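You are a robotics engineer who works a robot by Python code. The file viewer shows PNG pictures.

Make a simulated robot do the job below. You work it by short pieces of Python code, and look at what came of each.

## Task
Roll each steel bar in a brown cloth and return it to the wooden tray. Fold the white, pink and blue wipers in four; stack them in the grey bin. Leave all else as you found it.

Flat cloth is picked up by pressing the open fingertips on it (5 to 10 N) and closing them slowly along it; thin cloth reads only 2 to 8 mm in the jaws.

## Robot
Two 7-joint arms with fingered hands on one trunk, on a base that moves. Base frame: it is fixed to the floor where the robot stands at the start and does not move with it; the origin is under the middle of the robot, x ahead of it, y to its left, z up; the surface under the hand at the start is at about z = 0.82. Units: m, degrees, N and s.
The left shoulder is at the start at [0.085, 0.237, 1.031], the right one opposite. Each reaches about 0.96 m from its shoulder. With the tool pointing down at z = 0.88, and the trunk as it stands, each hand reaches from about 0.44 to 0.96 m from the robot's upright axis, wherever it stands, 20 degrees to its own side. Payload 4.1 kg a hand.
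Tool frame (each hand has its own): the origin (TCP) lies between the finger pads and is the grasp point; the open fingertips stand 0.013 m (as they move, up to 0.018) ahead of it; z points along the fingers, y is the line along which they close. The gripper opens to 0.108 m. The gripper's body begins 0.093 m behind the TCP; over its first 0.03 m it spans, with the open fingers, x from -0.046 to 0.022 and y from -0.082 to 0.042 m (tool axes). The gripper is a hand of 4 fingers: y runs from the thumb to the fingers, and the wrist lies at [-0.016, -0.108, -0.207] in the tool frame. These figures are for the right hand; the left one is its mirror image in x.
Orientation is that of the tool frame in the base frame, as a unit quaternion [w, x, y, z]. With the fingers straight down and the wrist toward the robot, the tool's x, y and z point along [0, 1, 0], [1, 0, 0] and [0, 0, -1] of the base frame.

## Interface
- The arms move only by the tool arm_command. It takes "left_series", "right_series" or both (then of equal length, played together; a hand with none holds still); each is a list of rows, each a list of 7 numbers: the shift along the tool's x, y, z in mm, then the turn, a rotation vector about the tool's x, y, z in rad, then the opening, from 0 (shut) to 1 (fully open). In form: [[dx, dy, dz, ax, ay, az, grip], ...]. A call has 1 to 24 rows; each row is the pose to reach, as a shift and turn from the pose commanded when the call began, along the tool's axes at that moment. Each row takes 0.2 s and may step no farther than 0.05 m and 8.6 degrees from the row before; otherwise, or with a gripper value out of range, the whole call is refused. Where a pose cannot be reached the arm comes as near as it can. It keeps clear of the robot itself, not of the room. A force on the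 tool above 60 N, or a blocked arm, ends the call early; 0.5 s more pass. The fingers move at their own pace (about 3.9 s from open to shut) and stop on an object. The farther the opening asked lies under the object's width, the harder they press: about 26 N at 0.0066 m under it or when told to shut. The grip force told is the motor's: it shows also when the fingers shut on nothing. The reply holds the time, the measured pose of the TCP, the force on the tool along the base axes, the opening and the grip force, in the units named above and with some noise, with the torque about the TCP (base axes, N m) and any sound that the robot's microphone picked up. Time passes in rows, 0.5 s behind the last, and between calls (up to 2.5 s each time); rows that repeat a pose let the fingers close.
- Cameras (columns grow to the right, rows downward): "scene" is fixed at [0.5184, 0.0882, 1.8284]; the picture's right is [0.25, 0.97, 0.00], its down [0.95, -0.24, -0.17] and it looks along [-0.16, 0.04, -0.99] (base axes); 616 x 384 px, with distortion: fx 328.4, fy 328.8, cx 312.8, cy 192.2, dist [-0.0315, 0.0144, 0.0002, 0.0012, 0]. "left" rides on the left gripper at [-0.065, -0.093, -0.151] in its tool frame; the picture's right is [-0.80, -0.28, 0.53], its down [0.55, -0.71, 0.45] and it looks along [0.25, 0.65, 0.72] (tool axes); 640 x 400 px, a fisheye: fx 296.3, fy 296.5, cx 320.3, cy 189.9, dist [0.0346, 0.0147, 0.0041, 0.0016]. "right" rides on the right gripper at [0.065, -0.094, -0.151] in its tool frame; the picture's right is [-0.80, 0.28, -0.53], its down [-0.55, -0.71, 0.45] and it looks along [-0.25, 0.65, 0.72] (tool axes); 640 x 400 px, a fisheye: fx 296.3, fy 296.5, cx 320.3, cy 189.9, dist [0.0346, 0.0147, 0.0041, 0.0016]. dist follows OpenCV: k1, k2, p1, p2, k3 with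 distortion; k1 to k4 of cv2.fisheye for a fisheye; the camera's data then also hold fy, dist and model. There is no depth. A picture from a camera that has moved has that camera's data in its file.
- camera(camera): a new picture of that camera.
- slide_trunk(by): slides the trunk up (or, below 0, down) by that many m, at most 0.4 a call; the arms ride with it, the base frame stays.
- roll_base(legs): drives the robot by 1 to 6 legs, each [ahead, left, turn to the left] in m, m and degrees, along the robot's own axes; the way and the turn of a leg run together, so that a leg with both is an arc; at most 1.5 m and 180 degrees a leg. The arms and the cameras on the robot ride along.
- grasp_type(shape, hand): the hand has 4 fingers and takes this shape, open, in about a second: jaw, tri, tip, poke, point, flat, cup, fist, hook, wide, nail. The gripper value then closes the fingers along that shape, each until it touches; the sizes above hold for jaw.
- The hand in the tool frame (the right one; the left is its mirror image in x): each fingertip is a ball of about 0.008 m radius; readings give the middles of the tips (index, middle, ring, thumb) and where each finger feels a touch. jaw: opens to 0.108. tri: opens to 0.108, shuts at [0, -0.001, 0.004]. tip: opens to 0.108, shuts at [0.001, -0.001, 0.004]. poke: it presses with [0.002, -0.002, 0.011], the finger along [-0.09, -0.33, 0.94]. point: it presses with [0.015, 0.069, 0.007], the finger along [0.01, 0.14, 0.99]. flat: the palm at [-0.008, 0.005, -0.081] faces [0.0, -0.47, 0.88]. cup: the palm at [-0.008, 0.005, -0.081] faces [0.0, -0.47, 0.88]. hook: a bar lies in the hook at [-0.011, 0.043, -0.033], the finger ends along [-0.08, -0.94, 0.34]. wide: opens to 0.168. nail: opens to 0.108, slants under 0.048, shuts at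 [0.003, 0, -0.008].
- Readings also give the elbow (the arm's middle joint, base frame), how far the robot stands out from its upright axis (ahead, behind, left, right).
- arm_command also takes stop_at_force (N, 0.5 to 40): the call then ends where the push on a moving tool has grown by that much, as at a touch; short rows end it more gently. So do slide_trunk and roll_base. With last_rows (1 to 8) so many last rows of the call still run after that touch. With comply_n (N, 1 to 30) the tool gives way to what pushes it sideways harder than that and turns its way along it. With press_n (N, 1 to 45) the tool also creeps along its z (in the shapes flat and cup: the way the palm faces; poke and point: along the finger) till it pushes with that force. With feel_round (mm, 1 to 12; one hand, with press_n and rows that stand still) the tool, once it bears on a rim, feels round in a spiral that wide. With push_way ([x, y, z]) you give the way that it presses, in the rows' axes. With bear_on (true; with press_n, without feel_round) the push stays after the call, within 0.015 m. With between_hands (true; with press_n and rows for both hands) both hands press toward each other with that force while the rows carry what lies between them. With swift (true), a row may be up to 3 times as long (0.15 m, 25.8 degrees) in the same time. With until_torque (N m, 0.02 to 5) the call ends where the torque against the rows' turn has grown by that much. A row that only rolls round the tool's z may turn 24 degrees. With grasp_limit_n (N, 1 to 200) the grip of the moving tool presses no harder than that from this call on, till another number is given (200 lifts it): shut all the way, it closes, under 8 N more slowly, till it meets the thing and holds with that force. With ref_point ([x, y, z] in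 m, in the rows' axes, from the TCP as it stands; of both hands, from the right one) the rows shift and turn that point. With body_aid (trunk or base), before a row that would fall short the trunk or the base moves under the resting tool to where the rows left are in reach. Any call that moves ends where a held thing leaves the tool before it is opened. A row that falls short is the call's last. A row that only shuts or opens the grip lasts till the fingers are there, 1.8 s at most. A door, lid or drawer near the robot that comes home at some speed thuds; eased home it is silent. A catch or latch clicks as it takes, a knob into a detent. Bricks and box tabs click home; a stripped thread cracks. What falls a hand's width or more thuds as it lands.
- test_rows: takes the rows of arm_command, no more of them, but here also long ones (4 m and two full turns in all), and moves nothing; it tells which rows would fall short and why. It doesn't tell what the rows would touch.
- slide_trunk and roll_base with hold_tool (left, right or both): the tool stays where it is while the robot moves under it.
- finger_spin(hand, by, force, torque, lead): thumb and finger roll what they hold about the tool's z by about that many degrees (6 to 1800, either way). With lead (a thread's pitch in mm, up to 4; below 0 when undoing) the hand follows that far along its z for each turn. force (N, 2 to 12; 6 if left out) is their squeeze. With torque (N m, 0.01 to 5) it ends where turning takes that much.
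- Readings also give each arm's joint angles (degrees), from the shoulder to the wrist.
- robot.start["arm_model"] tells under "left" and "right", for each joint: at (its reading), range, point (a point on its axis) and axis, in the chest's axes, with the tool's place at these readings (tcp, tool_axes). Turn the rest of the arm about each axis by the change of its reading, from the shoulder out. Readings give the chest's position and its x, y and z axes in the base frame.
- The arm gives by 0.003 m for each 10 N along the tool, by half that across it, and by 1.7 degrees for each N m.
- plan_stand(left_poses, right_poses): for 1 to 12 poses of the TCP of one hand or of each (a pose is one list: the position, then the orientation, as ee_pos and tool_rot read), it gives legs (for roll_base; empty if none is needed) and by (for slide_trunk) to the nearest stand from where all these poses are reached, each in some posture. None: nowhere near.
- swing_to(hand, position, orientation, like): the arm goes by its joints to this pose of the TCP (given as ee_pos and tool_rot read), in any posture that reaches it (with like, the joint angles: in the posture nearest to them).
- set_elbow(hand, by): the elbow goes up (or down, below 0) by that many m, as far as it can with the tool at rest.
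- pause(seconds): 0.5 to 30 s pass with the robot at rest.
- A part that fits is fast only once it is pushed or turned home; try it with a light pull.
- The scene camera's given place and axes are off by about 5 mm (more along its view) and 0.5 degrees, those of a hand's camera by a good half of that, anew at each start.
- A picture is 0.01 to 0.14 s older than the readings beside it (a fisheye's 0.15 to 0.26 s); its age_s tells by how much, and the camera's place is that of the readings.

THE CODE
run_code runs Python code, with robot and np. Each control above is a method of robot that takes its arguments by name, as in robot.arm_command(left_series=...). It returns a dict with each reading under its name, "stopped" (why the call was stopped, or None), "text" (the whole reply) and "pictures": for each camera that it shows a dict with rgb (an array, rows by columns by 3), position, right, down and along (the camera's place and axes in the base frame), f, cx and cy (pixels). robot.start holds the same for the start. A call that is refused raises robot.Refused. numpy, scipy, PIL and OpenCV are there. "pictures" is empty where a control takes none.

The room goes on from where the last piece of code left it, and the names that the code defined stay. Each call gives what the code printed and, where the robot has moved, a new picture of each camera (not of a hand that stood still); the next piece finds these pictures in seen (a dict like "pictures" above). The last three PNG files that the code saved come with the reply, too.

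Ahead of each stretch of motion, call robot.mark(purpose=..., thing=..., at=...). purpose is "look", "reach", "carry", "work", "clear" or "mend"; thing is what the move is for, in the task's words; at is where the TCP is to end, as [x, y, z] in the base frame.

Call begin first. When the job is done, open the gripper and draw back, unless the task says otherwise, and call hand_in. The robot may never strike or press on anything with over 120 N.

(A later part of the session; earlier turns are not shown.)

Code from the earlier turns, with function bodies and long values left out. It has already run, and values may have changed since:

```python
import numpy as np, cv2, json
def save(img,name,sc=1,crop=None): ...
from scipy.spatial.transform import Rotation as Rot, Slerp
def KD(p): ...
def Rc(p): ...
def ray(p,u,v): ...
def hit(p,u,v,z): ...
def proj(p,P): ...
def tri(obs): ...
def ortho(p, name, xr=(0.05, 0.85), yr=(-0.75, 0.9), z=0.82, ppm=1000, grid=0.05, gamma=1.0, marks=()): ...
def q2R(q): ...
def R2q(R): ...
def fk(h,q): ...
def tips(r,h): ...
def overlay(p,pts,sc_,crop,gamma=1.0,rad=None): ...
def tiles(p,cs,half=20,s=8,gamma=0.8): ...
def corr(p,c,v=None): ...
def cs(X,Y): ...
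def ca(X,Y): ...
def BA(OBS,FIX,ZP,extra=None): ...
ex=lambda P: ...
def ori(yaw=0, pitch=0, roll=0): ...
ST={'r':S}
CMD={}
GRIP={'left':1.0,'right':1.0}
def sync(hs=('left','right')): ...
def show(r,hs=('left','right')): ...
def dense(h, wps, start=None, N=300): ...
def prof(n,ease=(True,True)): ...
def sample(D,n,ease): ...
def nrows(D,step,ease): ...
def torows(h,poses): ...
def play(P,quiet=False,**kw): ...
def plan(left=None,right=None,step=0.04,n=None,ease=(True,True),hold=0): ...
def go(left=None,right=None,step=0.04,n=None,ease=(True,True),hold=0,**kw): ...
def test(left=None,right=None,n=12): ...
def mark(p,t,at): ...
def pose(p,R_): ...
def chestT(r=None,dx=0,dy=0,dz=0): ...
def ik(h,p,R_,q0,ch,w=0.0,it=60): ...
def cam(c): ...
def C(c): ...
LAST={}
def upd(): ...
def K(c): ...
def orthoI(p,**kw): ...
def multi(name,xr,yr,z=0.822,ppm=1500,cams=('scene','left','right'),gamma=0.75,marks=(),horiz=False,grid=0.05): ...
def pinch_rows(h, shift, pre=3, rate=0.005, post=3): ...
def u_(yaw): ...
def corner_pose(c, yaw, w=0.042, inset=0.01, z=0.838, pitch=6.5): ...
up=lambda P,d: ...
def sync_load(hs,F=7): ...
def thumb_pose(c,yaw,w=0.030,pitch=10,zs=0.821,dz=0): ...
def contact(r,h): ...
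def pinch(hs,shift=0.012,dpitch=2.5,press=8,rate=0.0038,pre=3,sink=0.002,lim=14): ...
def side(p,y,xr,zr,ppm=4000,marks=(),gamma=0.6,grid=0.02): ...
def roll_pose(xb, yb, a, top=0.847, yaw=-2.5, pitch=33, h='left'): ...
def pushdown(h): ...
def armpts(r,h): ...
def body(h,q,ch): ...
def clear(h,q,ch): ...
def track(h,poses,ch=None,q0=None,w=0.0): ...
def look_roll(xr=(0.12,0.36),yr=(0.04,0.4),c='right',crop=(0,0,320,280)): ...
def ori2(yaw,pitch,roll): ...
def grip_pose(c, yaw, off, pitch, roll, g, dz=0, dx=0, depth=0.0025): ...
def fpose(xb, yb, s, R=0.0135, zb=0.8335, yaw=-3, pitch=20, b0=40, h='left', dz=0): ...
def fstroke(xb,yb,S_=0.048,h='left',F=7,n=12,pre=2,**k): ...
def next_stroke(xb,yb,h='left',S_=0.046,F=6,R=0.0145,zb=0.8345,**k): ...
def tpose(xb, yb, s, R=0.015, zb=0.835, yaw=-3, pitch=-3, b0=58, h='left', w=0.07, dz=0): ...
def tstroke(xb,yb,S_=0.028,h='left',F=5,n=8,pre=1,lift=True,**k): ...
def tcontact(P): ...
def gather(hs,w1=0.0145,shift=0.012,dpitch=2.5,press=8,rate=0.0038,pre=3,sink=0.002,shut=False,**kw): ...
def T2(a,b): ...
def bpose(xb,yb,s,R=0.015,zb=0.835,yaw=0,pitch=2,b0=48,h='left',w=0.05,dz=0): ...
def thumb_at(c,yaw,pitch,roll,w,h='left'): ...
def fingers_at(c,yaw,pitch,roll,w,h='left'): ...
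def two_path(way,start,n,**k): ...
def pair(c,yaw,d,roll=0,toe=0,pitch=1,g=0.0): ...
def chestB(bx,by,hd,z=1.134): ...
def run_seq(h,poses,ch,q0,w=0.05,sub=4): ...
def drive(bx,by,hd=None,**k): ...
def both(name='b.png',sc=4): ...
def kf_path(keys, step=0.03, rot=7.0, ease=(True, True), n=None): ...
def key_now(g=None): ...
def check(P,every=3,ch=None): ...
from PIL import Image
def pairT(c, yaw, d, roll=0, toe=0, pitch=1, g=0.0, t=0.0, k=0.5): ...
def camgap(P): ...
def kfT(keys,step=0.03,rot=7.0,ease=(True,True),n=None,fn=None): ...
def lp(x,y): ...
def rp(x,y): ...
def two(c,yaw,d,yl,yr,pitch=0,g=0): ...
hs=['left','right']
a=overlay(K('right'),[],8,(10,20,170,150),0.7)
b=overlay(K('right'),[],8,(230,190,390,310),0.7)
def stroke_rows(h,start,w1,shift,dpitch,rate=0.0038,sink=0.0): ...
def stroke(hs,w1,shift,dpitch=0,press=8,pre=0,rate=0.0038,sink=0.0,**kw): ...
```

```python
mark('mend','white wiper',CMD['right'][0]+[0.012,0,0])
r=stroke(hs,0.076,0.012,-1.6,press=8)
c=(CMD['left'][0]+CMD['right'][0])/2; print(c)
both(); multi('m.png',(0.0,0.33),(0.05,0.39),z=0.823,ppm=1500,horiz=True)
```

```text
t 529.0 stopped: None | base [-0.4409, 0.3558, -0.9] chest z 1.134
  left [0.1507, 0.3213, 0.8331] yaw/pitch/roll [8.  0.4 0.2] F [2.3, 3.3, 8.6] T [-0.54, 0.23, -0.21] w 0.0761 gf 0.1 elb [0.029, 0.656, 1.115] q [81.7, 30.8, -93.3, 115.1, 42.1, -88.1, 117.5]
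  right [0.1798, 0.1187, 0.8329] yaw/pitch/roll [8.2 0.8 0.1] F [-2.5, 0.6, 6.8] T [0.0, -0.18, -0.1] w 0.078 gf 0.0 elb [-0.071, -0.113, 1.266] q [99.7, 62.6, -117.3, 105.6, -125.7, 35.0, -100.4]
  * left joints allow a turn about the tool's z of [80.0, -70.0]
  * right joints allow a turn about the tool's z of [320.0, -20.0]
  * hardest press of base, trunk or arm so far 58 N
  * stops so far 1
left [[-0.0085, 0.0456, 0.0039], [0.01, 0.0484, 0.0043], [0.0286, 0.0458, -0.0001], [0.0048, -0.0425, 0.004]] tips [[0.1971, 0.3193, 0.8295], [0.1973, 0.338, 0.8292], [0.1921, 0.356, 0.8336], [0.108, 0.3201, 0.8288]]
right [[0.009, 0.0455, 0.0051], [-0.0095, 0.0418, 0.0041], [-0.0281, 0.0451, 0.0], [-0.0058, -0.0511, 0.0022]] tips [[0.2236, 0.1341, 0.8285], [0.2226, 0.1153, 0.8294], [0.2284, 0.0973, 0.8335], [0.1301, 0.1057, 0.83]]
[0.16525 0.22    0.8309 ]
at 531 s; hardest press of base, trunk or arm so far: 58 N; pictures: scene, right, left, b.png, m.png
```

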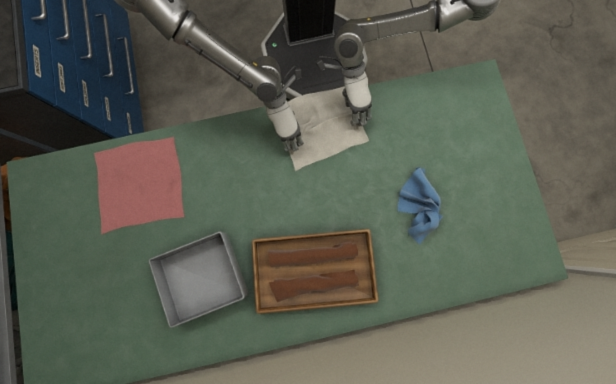

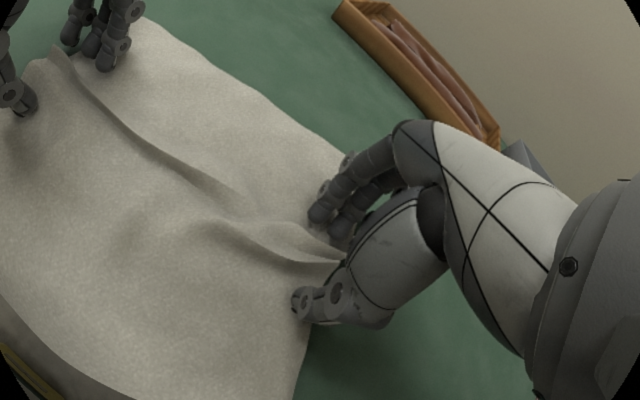

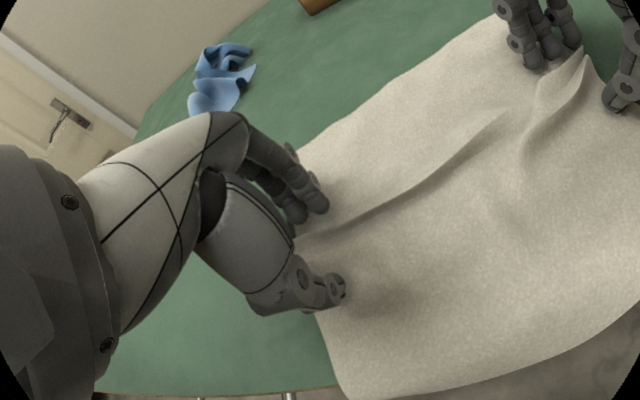

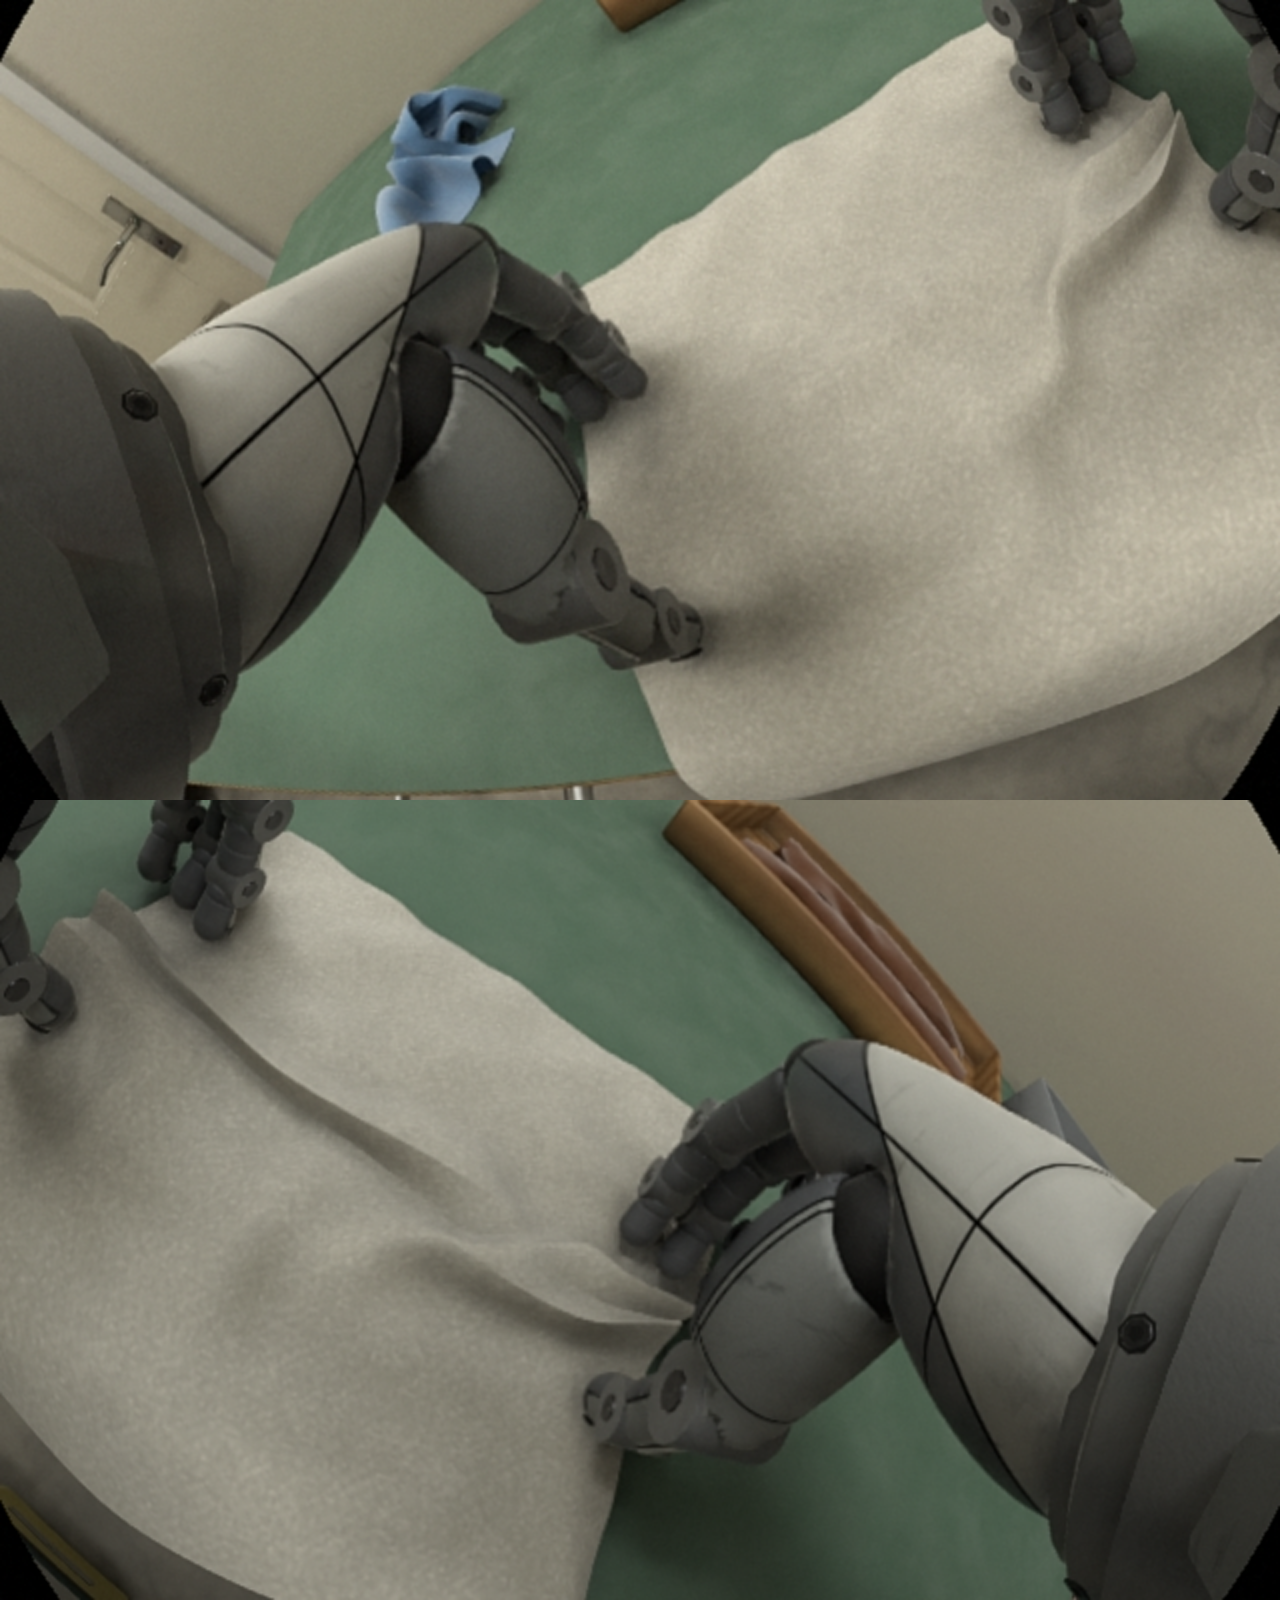

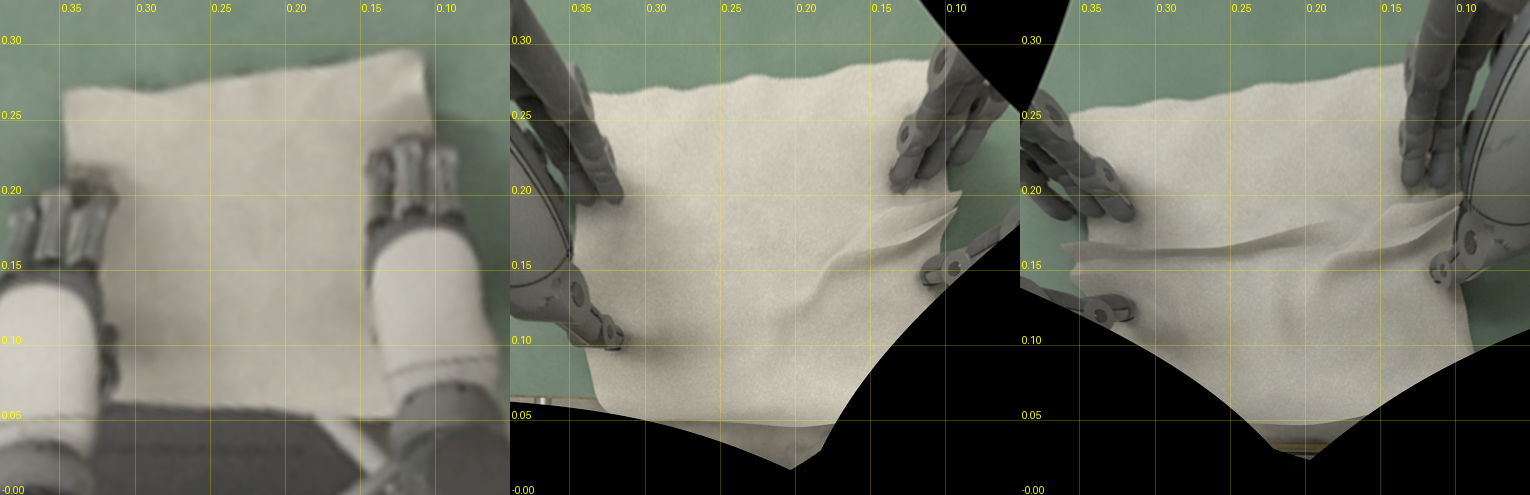

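```python
both(); print({c:LAST[c].get('age_s') for c in LAST}); multi('m.png',(0.0,0.33),(0.05,0.39),z=0.823,ppm=1500,horiz=True)
```

```text
{'scene': 0.043, 'right': 0.163, 'left': 0.207}
at 531 s; hardest press of base, trunk or arm so far: 58 N; pictures: b.png, m.png
```

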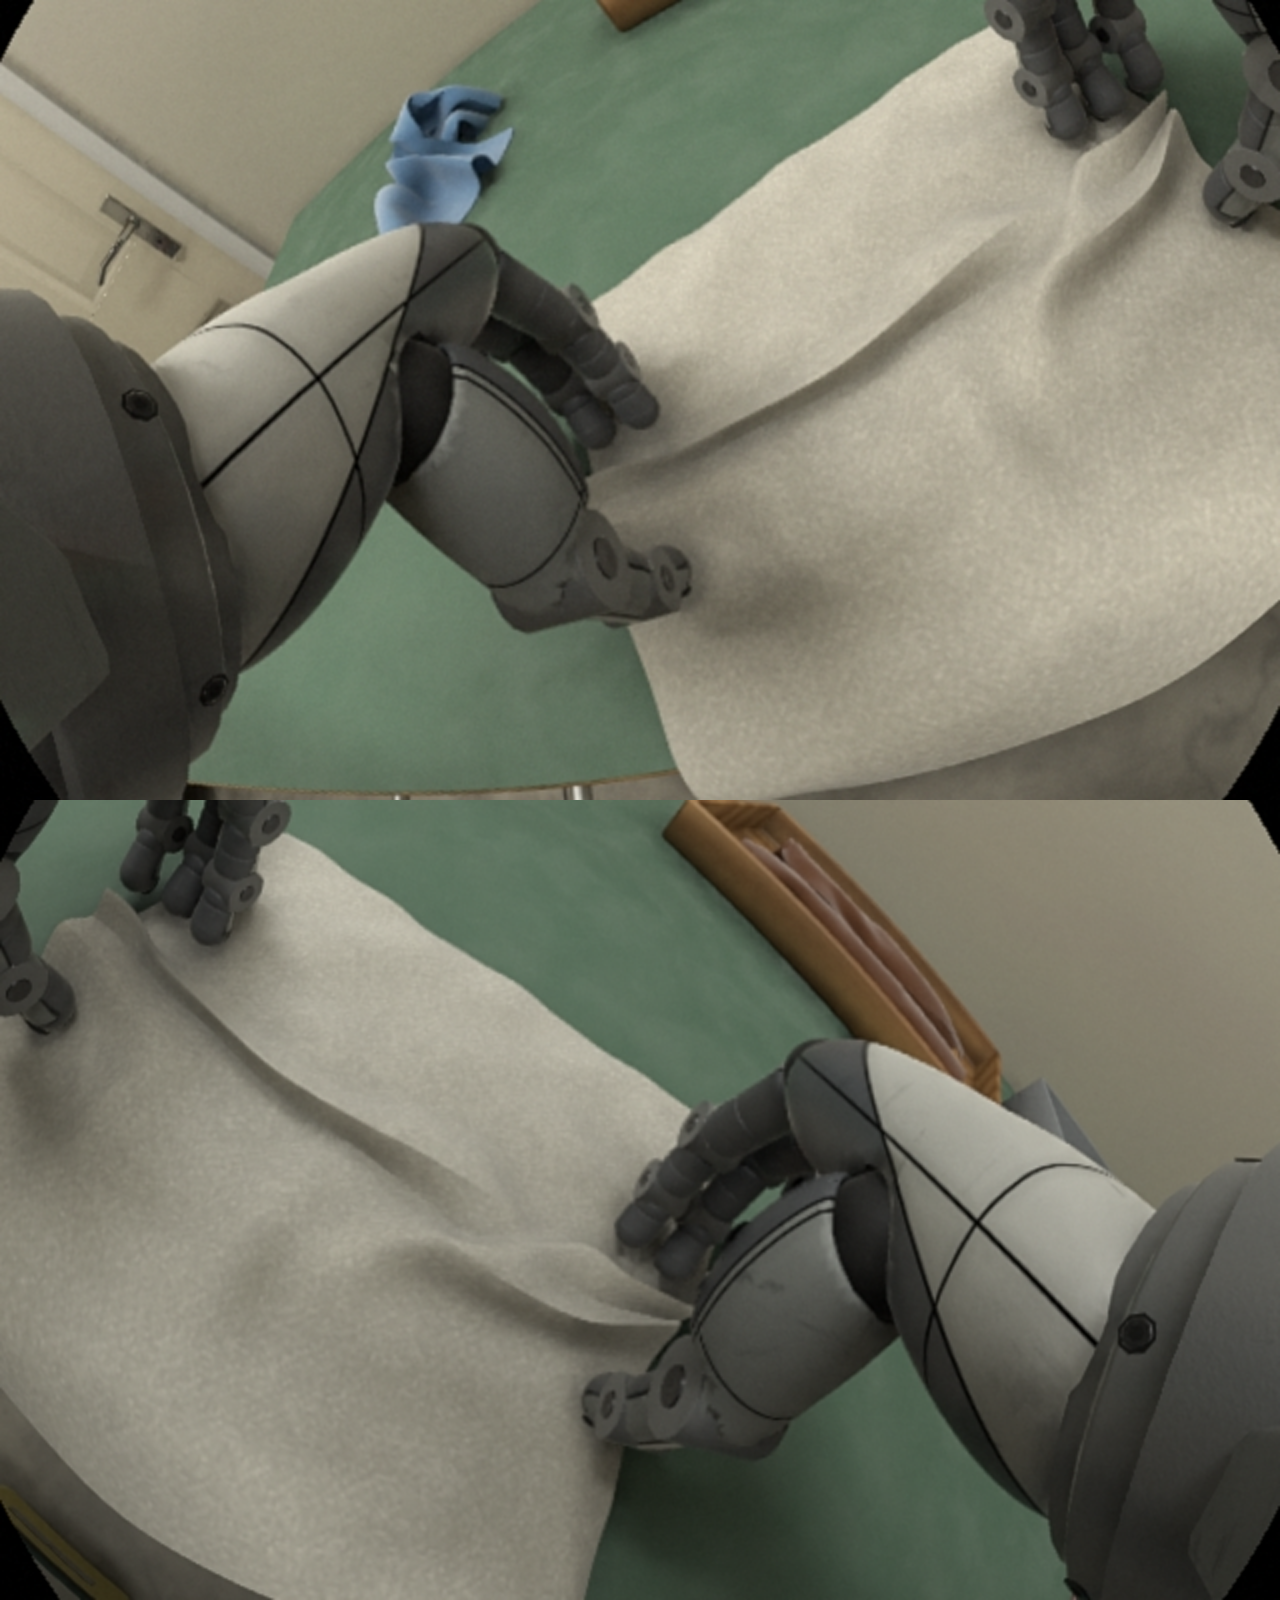

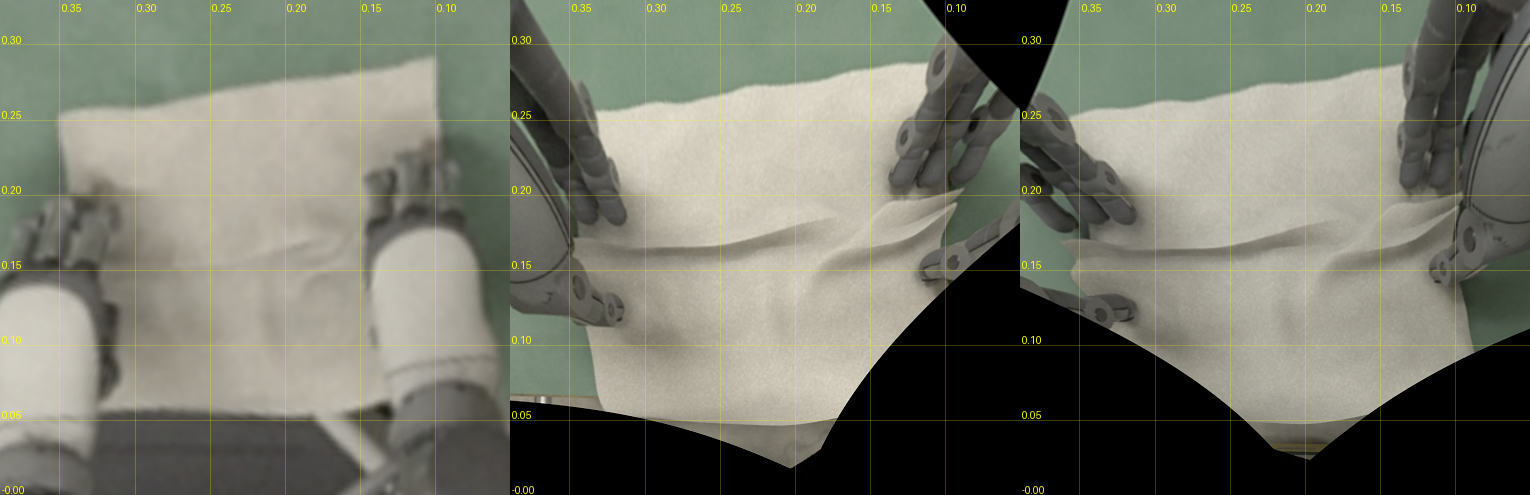

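```python
rr=robot.camera(camera='left'); print(rr['text'])
```

```text
taken
at 531 s; hardest press of base, trunk or arm so far: 58 N; pictures: none, as the robot has not moved
```

```python
print(rr.keys())
T=np.vstack([tips(ST['r'],'left'),tips(ST['r'],'right')])
Image.fromarray(np.vstack([overlay(K('left'),T,2,(0,0,640,400),rad=0.008),overlay(K('right'),T,2,(0,0,640,400),rad=0.008)])).save('a.png')
print(ST['r']['text'])
```

```text
dict_keys(['stopped', 'text', 'taken', 'pictures'])
t: 529.0
left_ee_pos: [0.1507, 0.3213, 0.8331]
left_tool_rot: [0.001, 0.656, 0.755, 0.004]
left_contact_force: [2.3, 3.3, 8.6]
left_torque: [-0.54, 0.23, -0.21]
left_gripper_width: 0.0761
left_gripper_force: 0.1
left_shape: jaw
left_fingertips: [[-0.0085, 0.0456, 0.0039], [0.01, 0.0484, 0.0043], [0.0286, 0.0458, -0.0001], [0.0048, -0.0425, 0.004]]
left_joint angles: [81.7, 30.8, -93.3, 115.1, 42.1, -88.1, 117.5]
left_elbow: [0.029, 0.656, 1.115]
right_ee_pos: [0.1798, 0.1187, 0.8329]
right_tool_rot: [0.004, 0.655, 0.756, 0.006]
right_contact_force: [-2.5, 0.6, 6.8]
right_torque: [0.0, -0.18, -0.1]
right_gripper_width: 0.078
right_gripper_force: 0.0
right_shape: jaw
right_fingertips: [[0.009, 0.0455, 0.0051], [-0.0095, 0.0418, 0.0041], [-0.0281, 0.0451, 0.0], [-0.0058, -0.0511, 0.0022]]
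right_joint angles: [99.7, 62.6, -117.3, 105.6, -125.7, 35.0, -100.4]
right_elbow: [-0.071, -0.113, 1.266]
left joints allow a turn about the tool's z of: [80.0, -70.0]
right joints allow a turn about the tool's z of: [320.0, -20.0]
trunk travel left (down, up): [-0.641, 0.299]
robot x, y, heading: [-0.4409, 0.3558, -0.9]
stands out: [0.7, 0.29, 0.38, 0.55]
chest position: [-0.4389, 0.3549, 1.134]
chest axes: [[0.9999, -0.0147, -0.0033], [0.0147, 0.9999, 0.0007], [0.0032, -0.0008, 1.0]]
hardest press of base, trunk or arm so far: 58 N
stops so far: 1
at 531 s; hardest press of base, trunk or arm so far: 58 N; pictures: a.png
```

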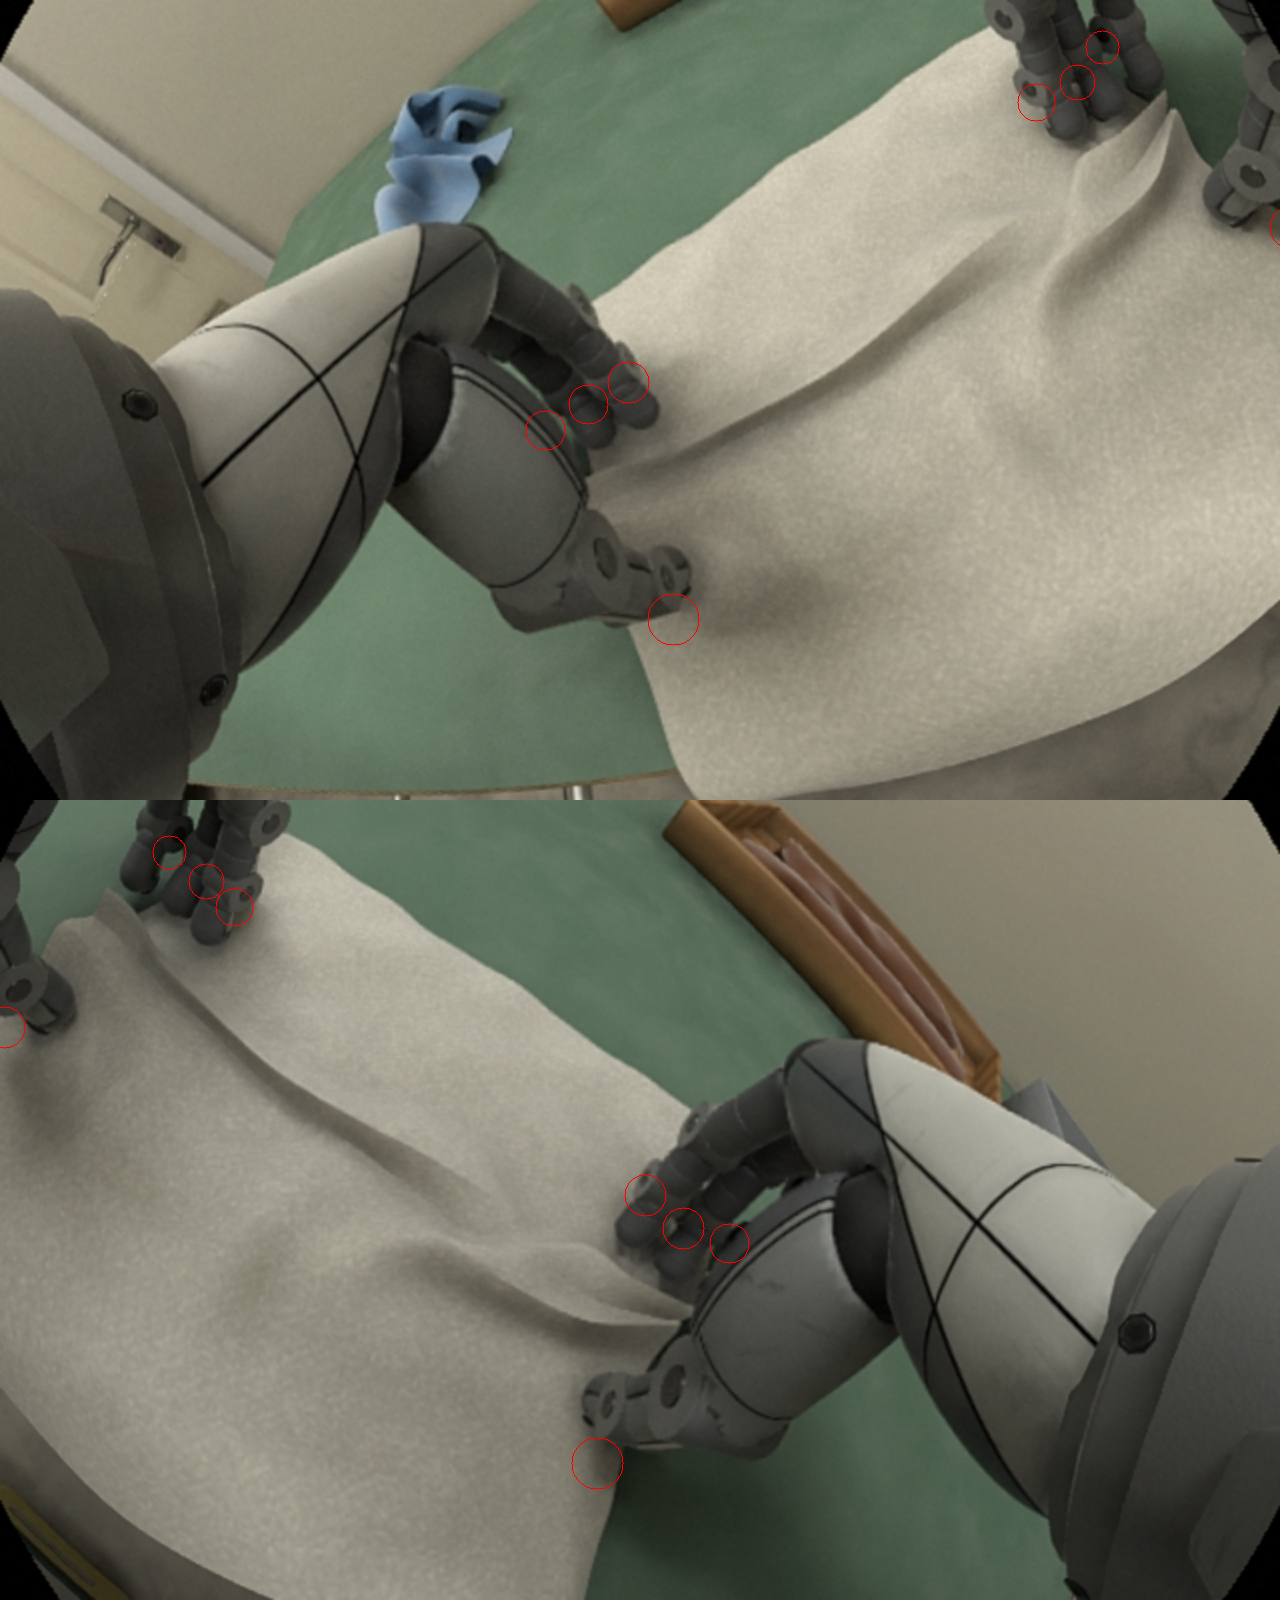

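```python
P={}
for h in hs:
    rows=stroke_rows(h,(*CMD[h],0.056/0.108),0.082,0.0,0,rate=0.005)
    p,R_,g=rows[-1]
    P[h]=rows+[rows[-1]]*2+[(p+[0,0,0.008],R_,g),(p+[0,0,0.018],R_,g),(p+[0,0,0.026],R_,g)]
r=play(P,press_n=6); sync(hs)
both(); multi('m.png',(0.0,0.33),(0.05,0.39),z=0.823,ppm=1500,horiz=True)
```

```text
t 534.1 stopped: None | base [-0.4409, 0.3558, -0.9] chest z 1.134
  left [0.1499, 0.3216, 0.846] yaw/pitch/roll [7.9 0.7 0.3] F [0.6, 2.3, -0.2] T [-0.51, 0.03, -0.2] w 0.082 gf 0.1 elb [0.029, 0.658, 1.122] q [82.4, 31.3, -92.1, 116.3, 43.0, -89.3, 117.2]
  right [0.1806, 0.1181, 0.8465] yaw/pitch/roll [8.1 1.  0.1] F [-2.1, 0.3, -0.7] T [0.29, -0.21, -0.1] w 0.0809 gf 0.0 elb [-0.077, -0.116, 1.275] q [101.4, 63.7, -117.5, 106.2, -123.7, 35.2, -102.0]
  * left joints allow a turn about the tool's z of [80.0, -70.0]
  * right joints allow a turn about the tool's z of [330.0, -20.0]
  * hardest press of base, trunk or arm so far 58 N
  * stops so far 1
at 534 s; hardest press of base, trunk or arm so far: 58 N; pictures: scene, right, left, b.png, m.png
```

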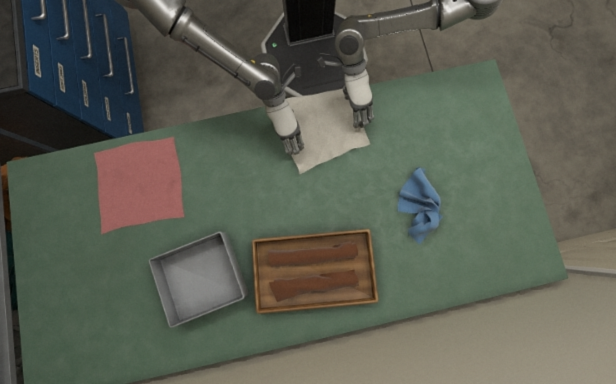

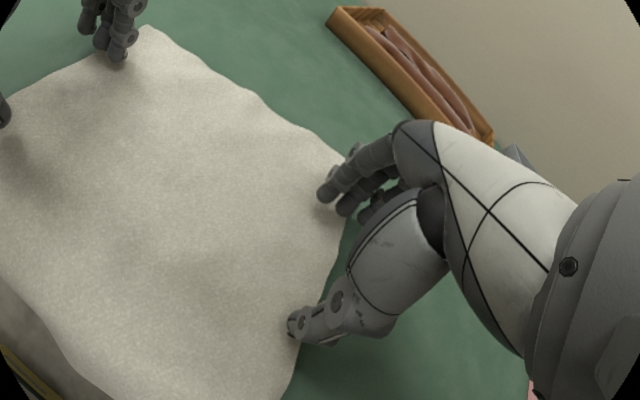

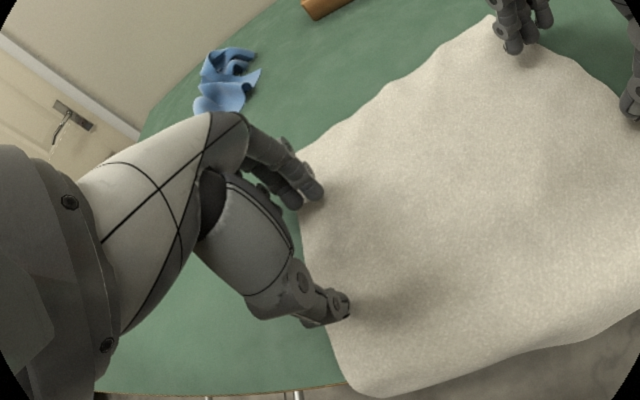

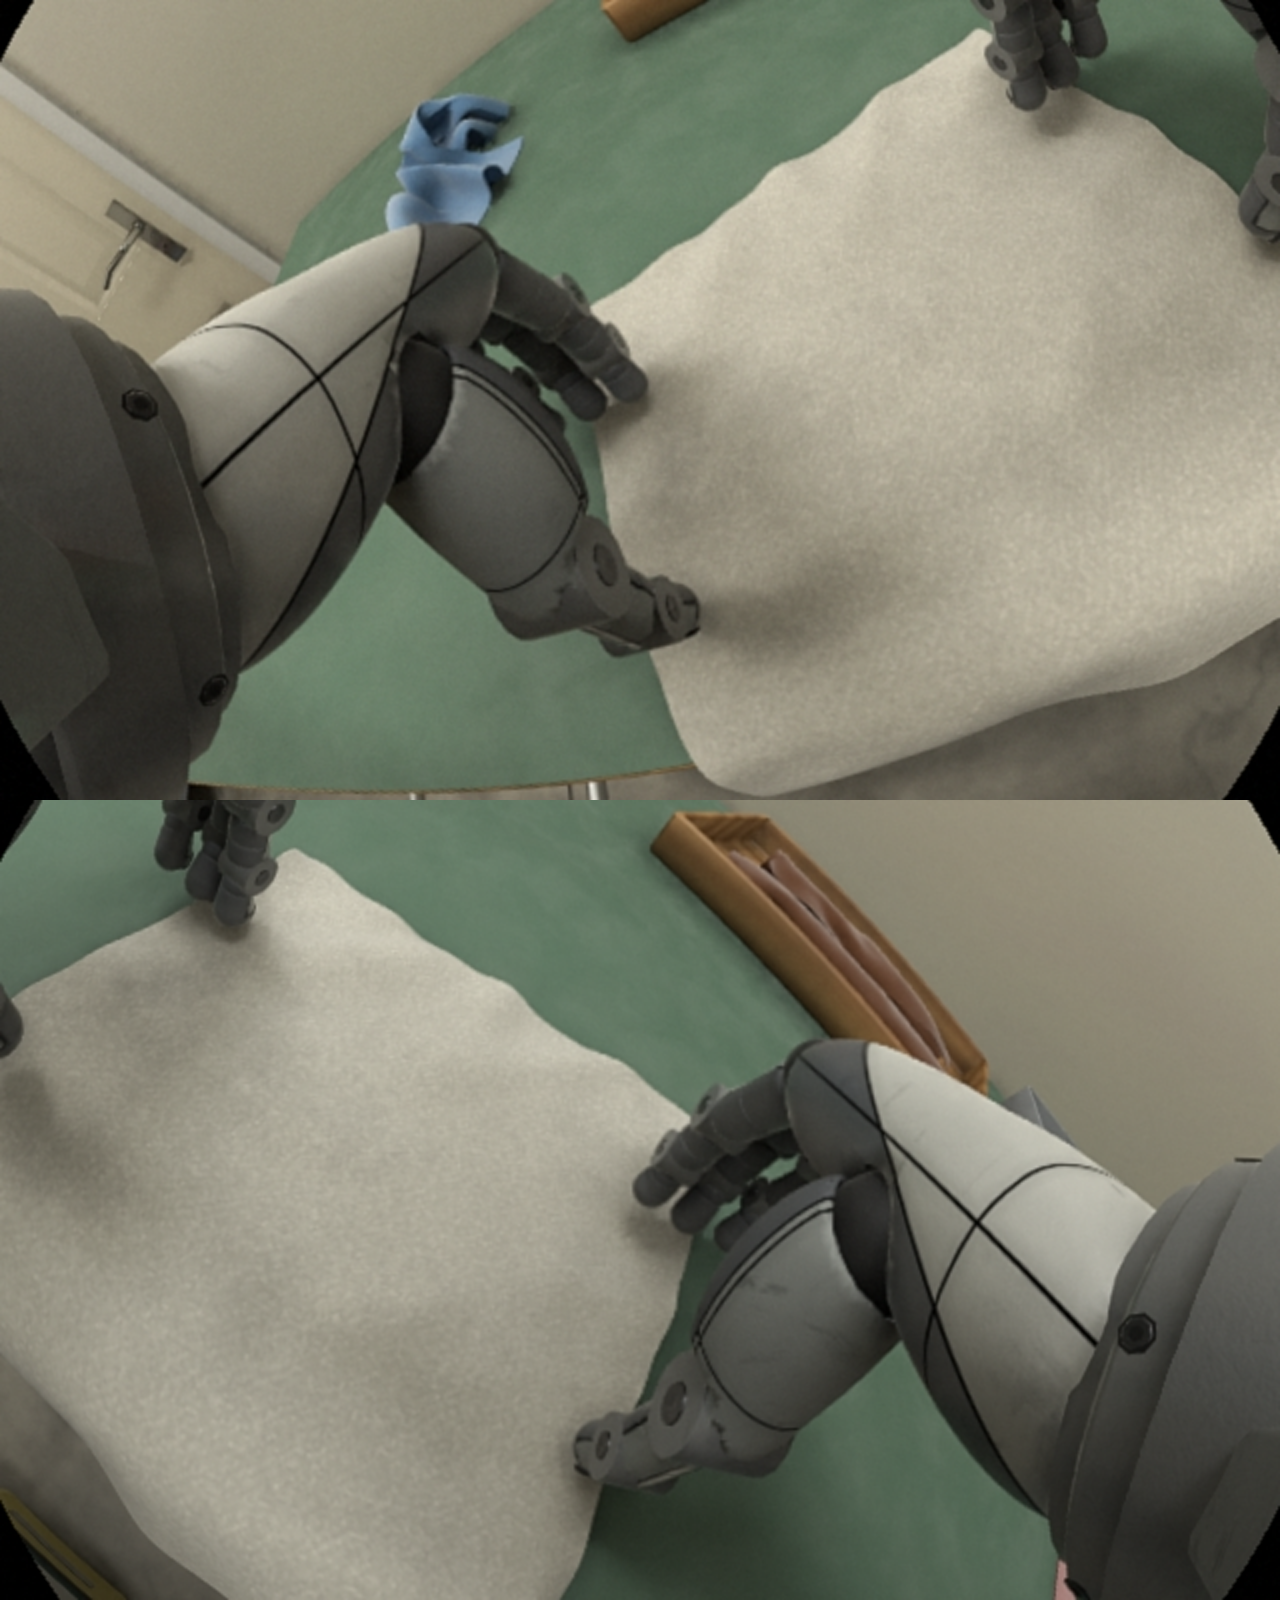

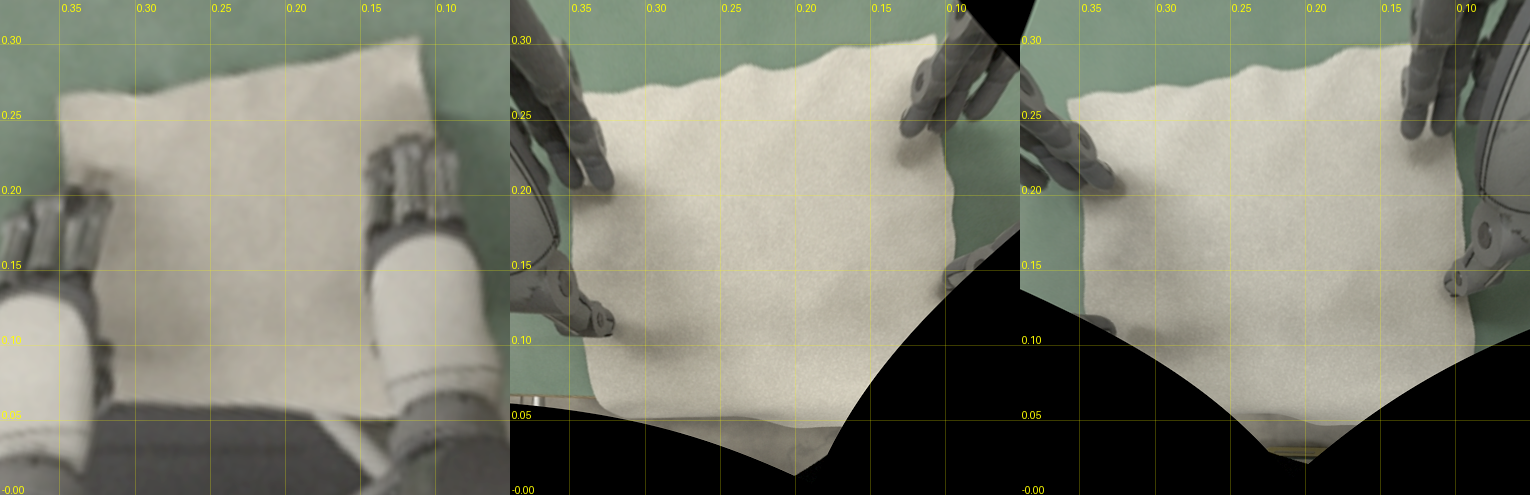

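```python
g=0.038/0.108
k1=pair([0.1565,0.2205,0.845],9.5,0.103,0,0,1.2,g); k2=pair([0.1565,0.2205,0.8345],9.5,0.103,0,0,1.2,g)
mark('reach','white wiper',k2[1][0])
P=plan(left=[k1[0]],right=[k1[1]],n=8,ease=(False,False))
for i,h in enumerate(hs): P[h]+=[((k1[i][0]+k2[i][0])/2,k2[i][1],g),k2[i]]
r=play(P)
mark('work','white wiper',k2[1][0])
r=stroke(hs,0.018,-0.005,1.0,press=8,pre=3,sink=0.001)
both()
```

```text
t 536.6 stopped: None | base [-0.4409, 0.3558, -0.9] chest z 1.134
  left [0.1398, 0.3217, 0.8341] yaw/pitch/roll [ 9.4  0.8 -0.2] F [-0.2, 1.1, 1.1] T [-0.33, 0.03, -0.02] w 0.0358 gf 0.1 elb [0.028, 0.656, 1.11] q [80.9, 30.6, -92.7, 117.2, 41.5, -91.0, 119.9]
  right [0.1729, 0.1186, 0.8346] yaw/pitch/roll [ 9.2  0.7 -0.1] F [0.0, 0.6, -0.2] T [0.05, 0.03, 0.08] w 0.0391 gf 0.1 elb [-0.075, -0.117, 1.268] q [99.9, 63.5, -117.0, 107.2, -126.2, 35.5, -101.0]
  * left joints allow a turn about the tool's z of [90.0, -60.0]
  * right joints allow a turn about the tool's z of [330.0, -20.0]
  * hardest press of base, trunk or arm so far 58 N
  * stops so far 1
t 539.1 stopped: None | base [-0.4409, 0.3558, -0.9] chest z 1.1342
  left [0.1358, 0.3217, 0.8315] yaw/pitch/roll [ 9.6  2.4 -0.4] F [2.0, 2.3, 8.6] T [-0.4, -0.22, -0.05] w 0.016 gf 4.2 elb [0.028, 0.654, 1.105] q [80.3, 30.0, -93.5, 117.7, 39.4, -92.2, 121.1]
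  right [0.1694, 0.1186, 0.8312] yaw/pitch/roll [ 9.3  2.3 -0.2] F [-0.1, 0.5, 10.5] T [0.08, -0.45, -0.03] w 0.0182 gf 5.9 elb [-0.077, -0.123, 1.26] q [98.1, 64.2, -115.2, 108.8, -130.6, 36.8, -98.0]
  * left joints allow a turn about the tool's z of [100.0, -60.0]
  * right joints allow a turn about the tool's z of [320.0, -30.0]
  * hardest press of base, trunk or arm so far 58 N
  * stops so far 1
left [[-0.0078, 0.0117, 0.0026], [0.0087, 0.0151, 0.0026], [0.0264, 0.0118, -0.0003], [-0.0019, -0.0051, 0.0003]] tips [[0.1487, 0.316, 0.8294], [0.1493, 0.3328, 0.8295], [0.143, 0.3497, 0.8321], [0.1311, 0.319, 0.831]]
right [[0.0081, 0.0116, 0.0017], [-0.0095, 0.014, 0.0017], [-0.0282, 0.0121, 0.0007], [0.002, -0.0048, -0.0014]] tips [[0.1796, 0.1285, 0.8299], [0.1848, 0.1115, 0.8301], [0.1859, 0.0927, 0.8311], [0.1643, 0.1198, 0.8324]]
at 540 s; hardest press of base, trunk or arm so far: 58 N; pictures: scene, right, left, b.png
```

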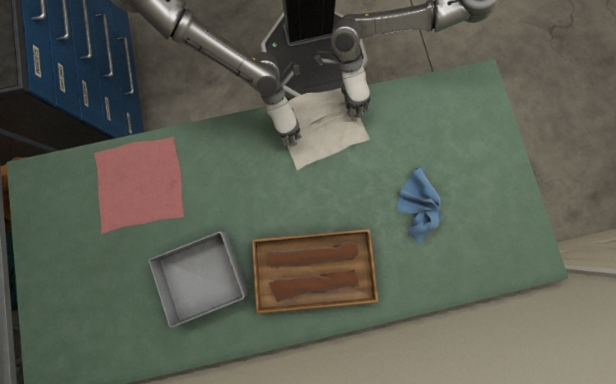

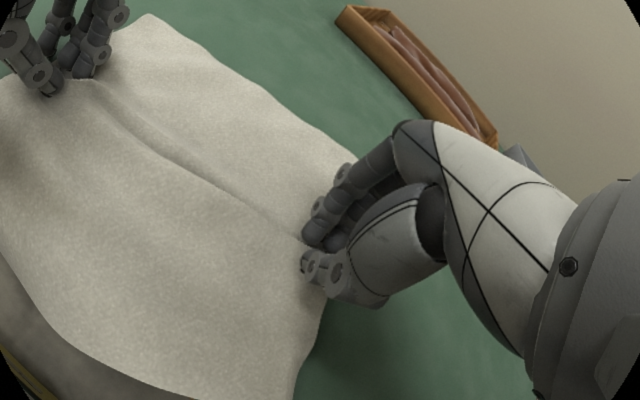

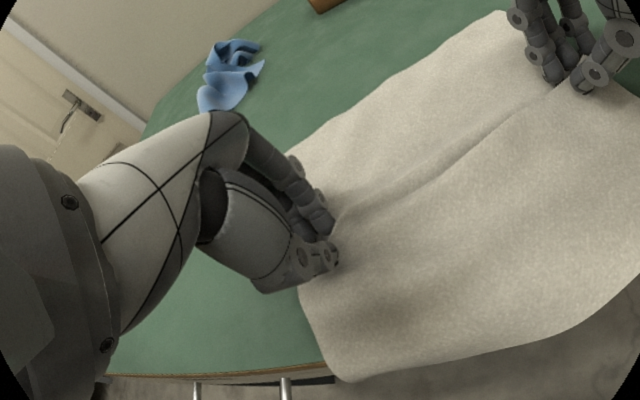

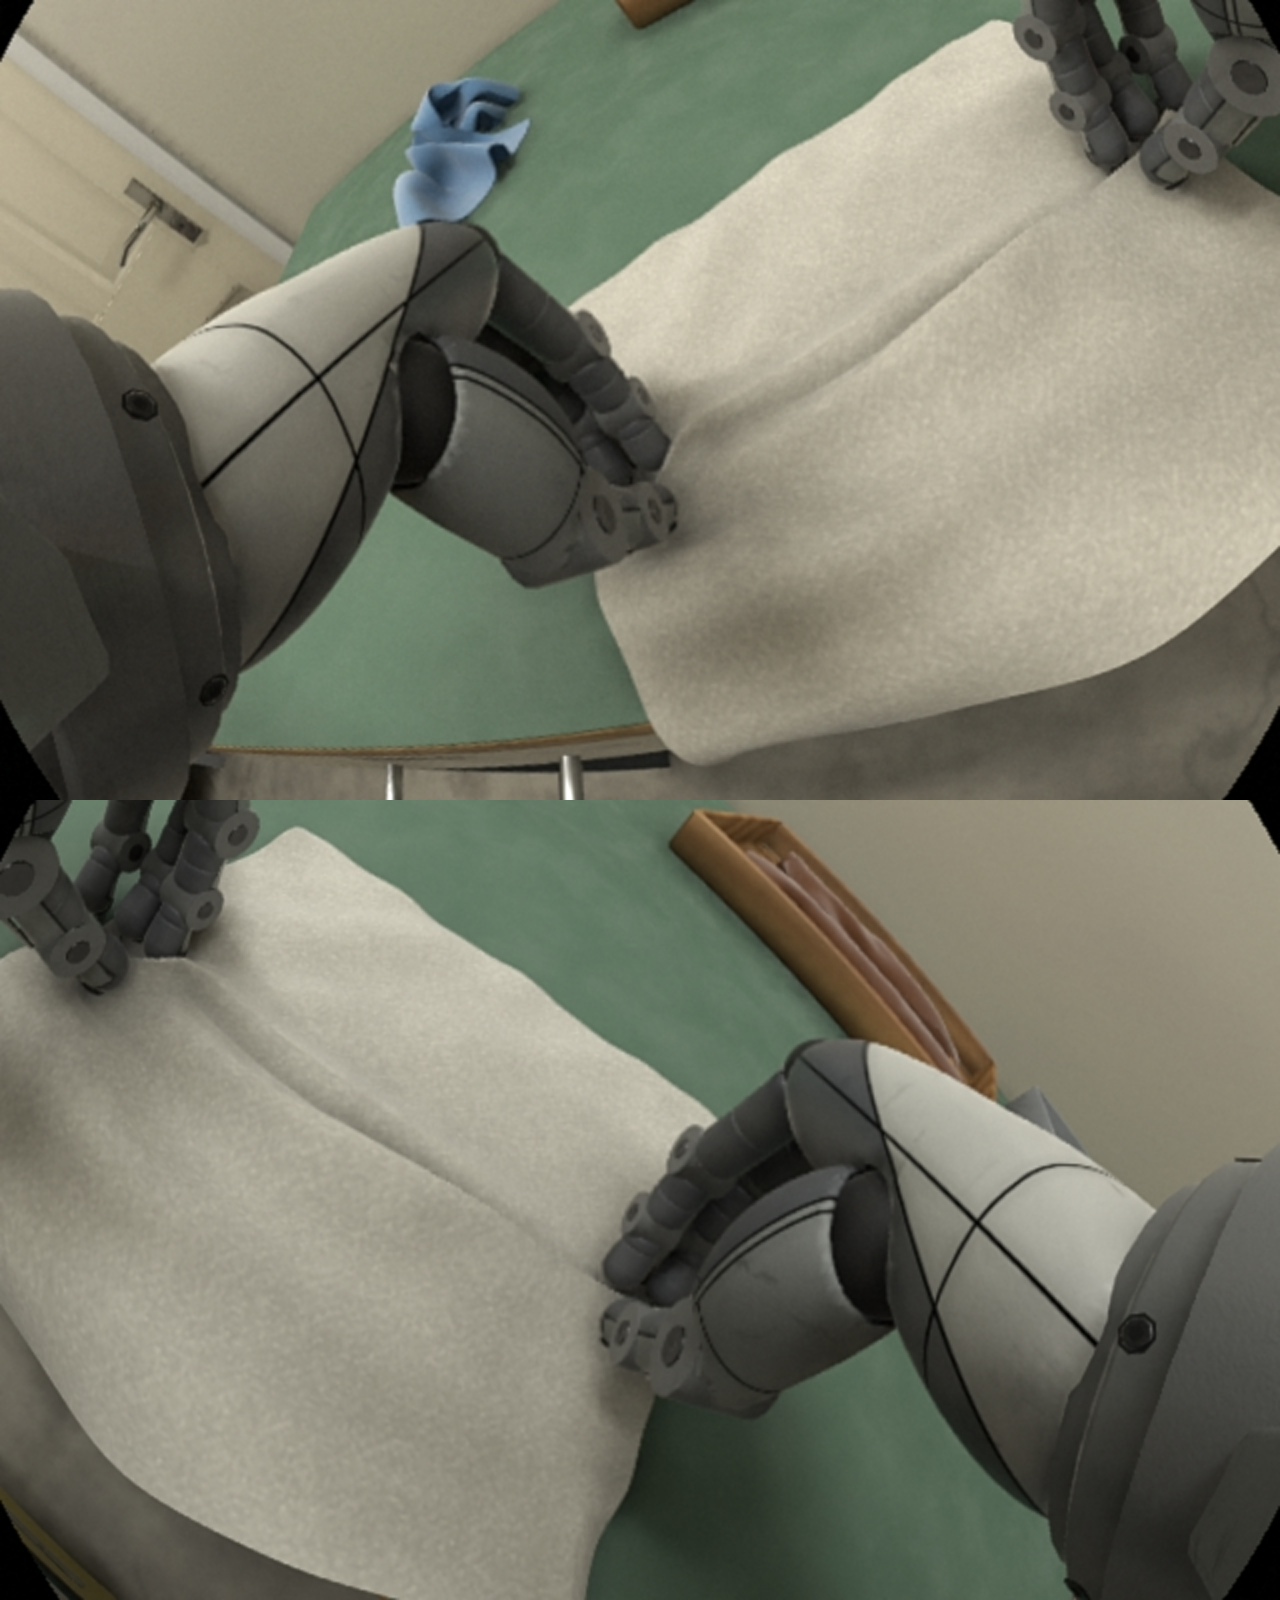

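```python
a=overlay(K('left'),[],7,(460,20,640,150),1.2)
b=overlay(K('right'),[],7,(10,30,190,160),1.2)
Image.fromarray(np.vstack([a,b])).save('a.png')
multi('m.png',(0.06,0.31),(0.07,0.37),z=0.826,ppm=2400,horiz=True,cams=('left','right'),gamma=1.5)
```

```text
at 540 s; hardest press of base, trunk or arm so far: 58 N; pictures: a.png, m.png
```

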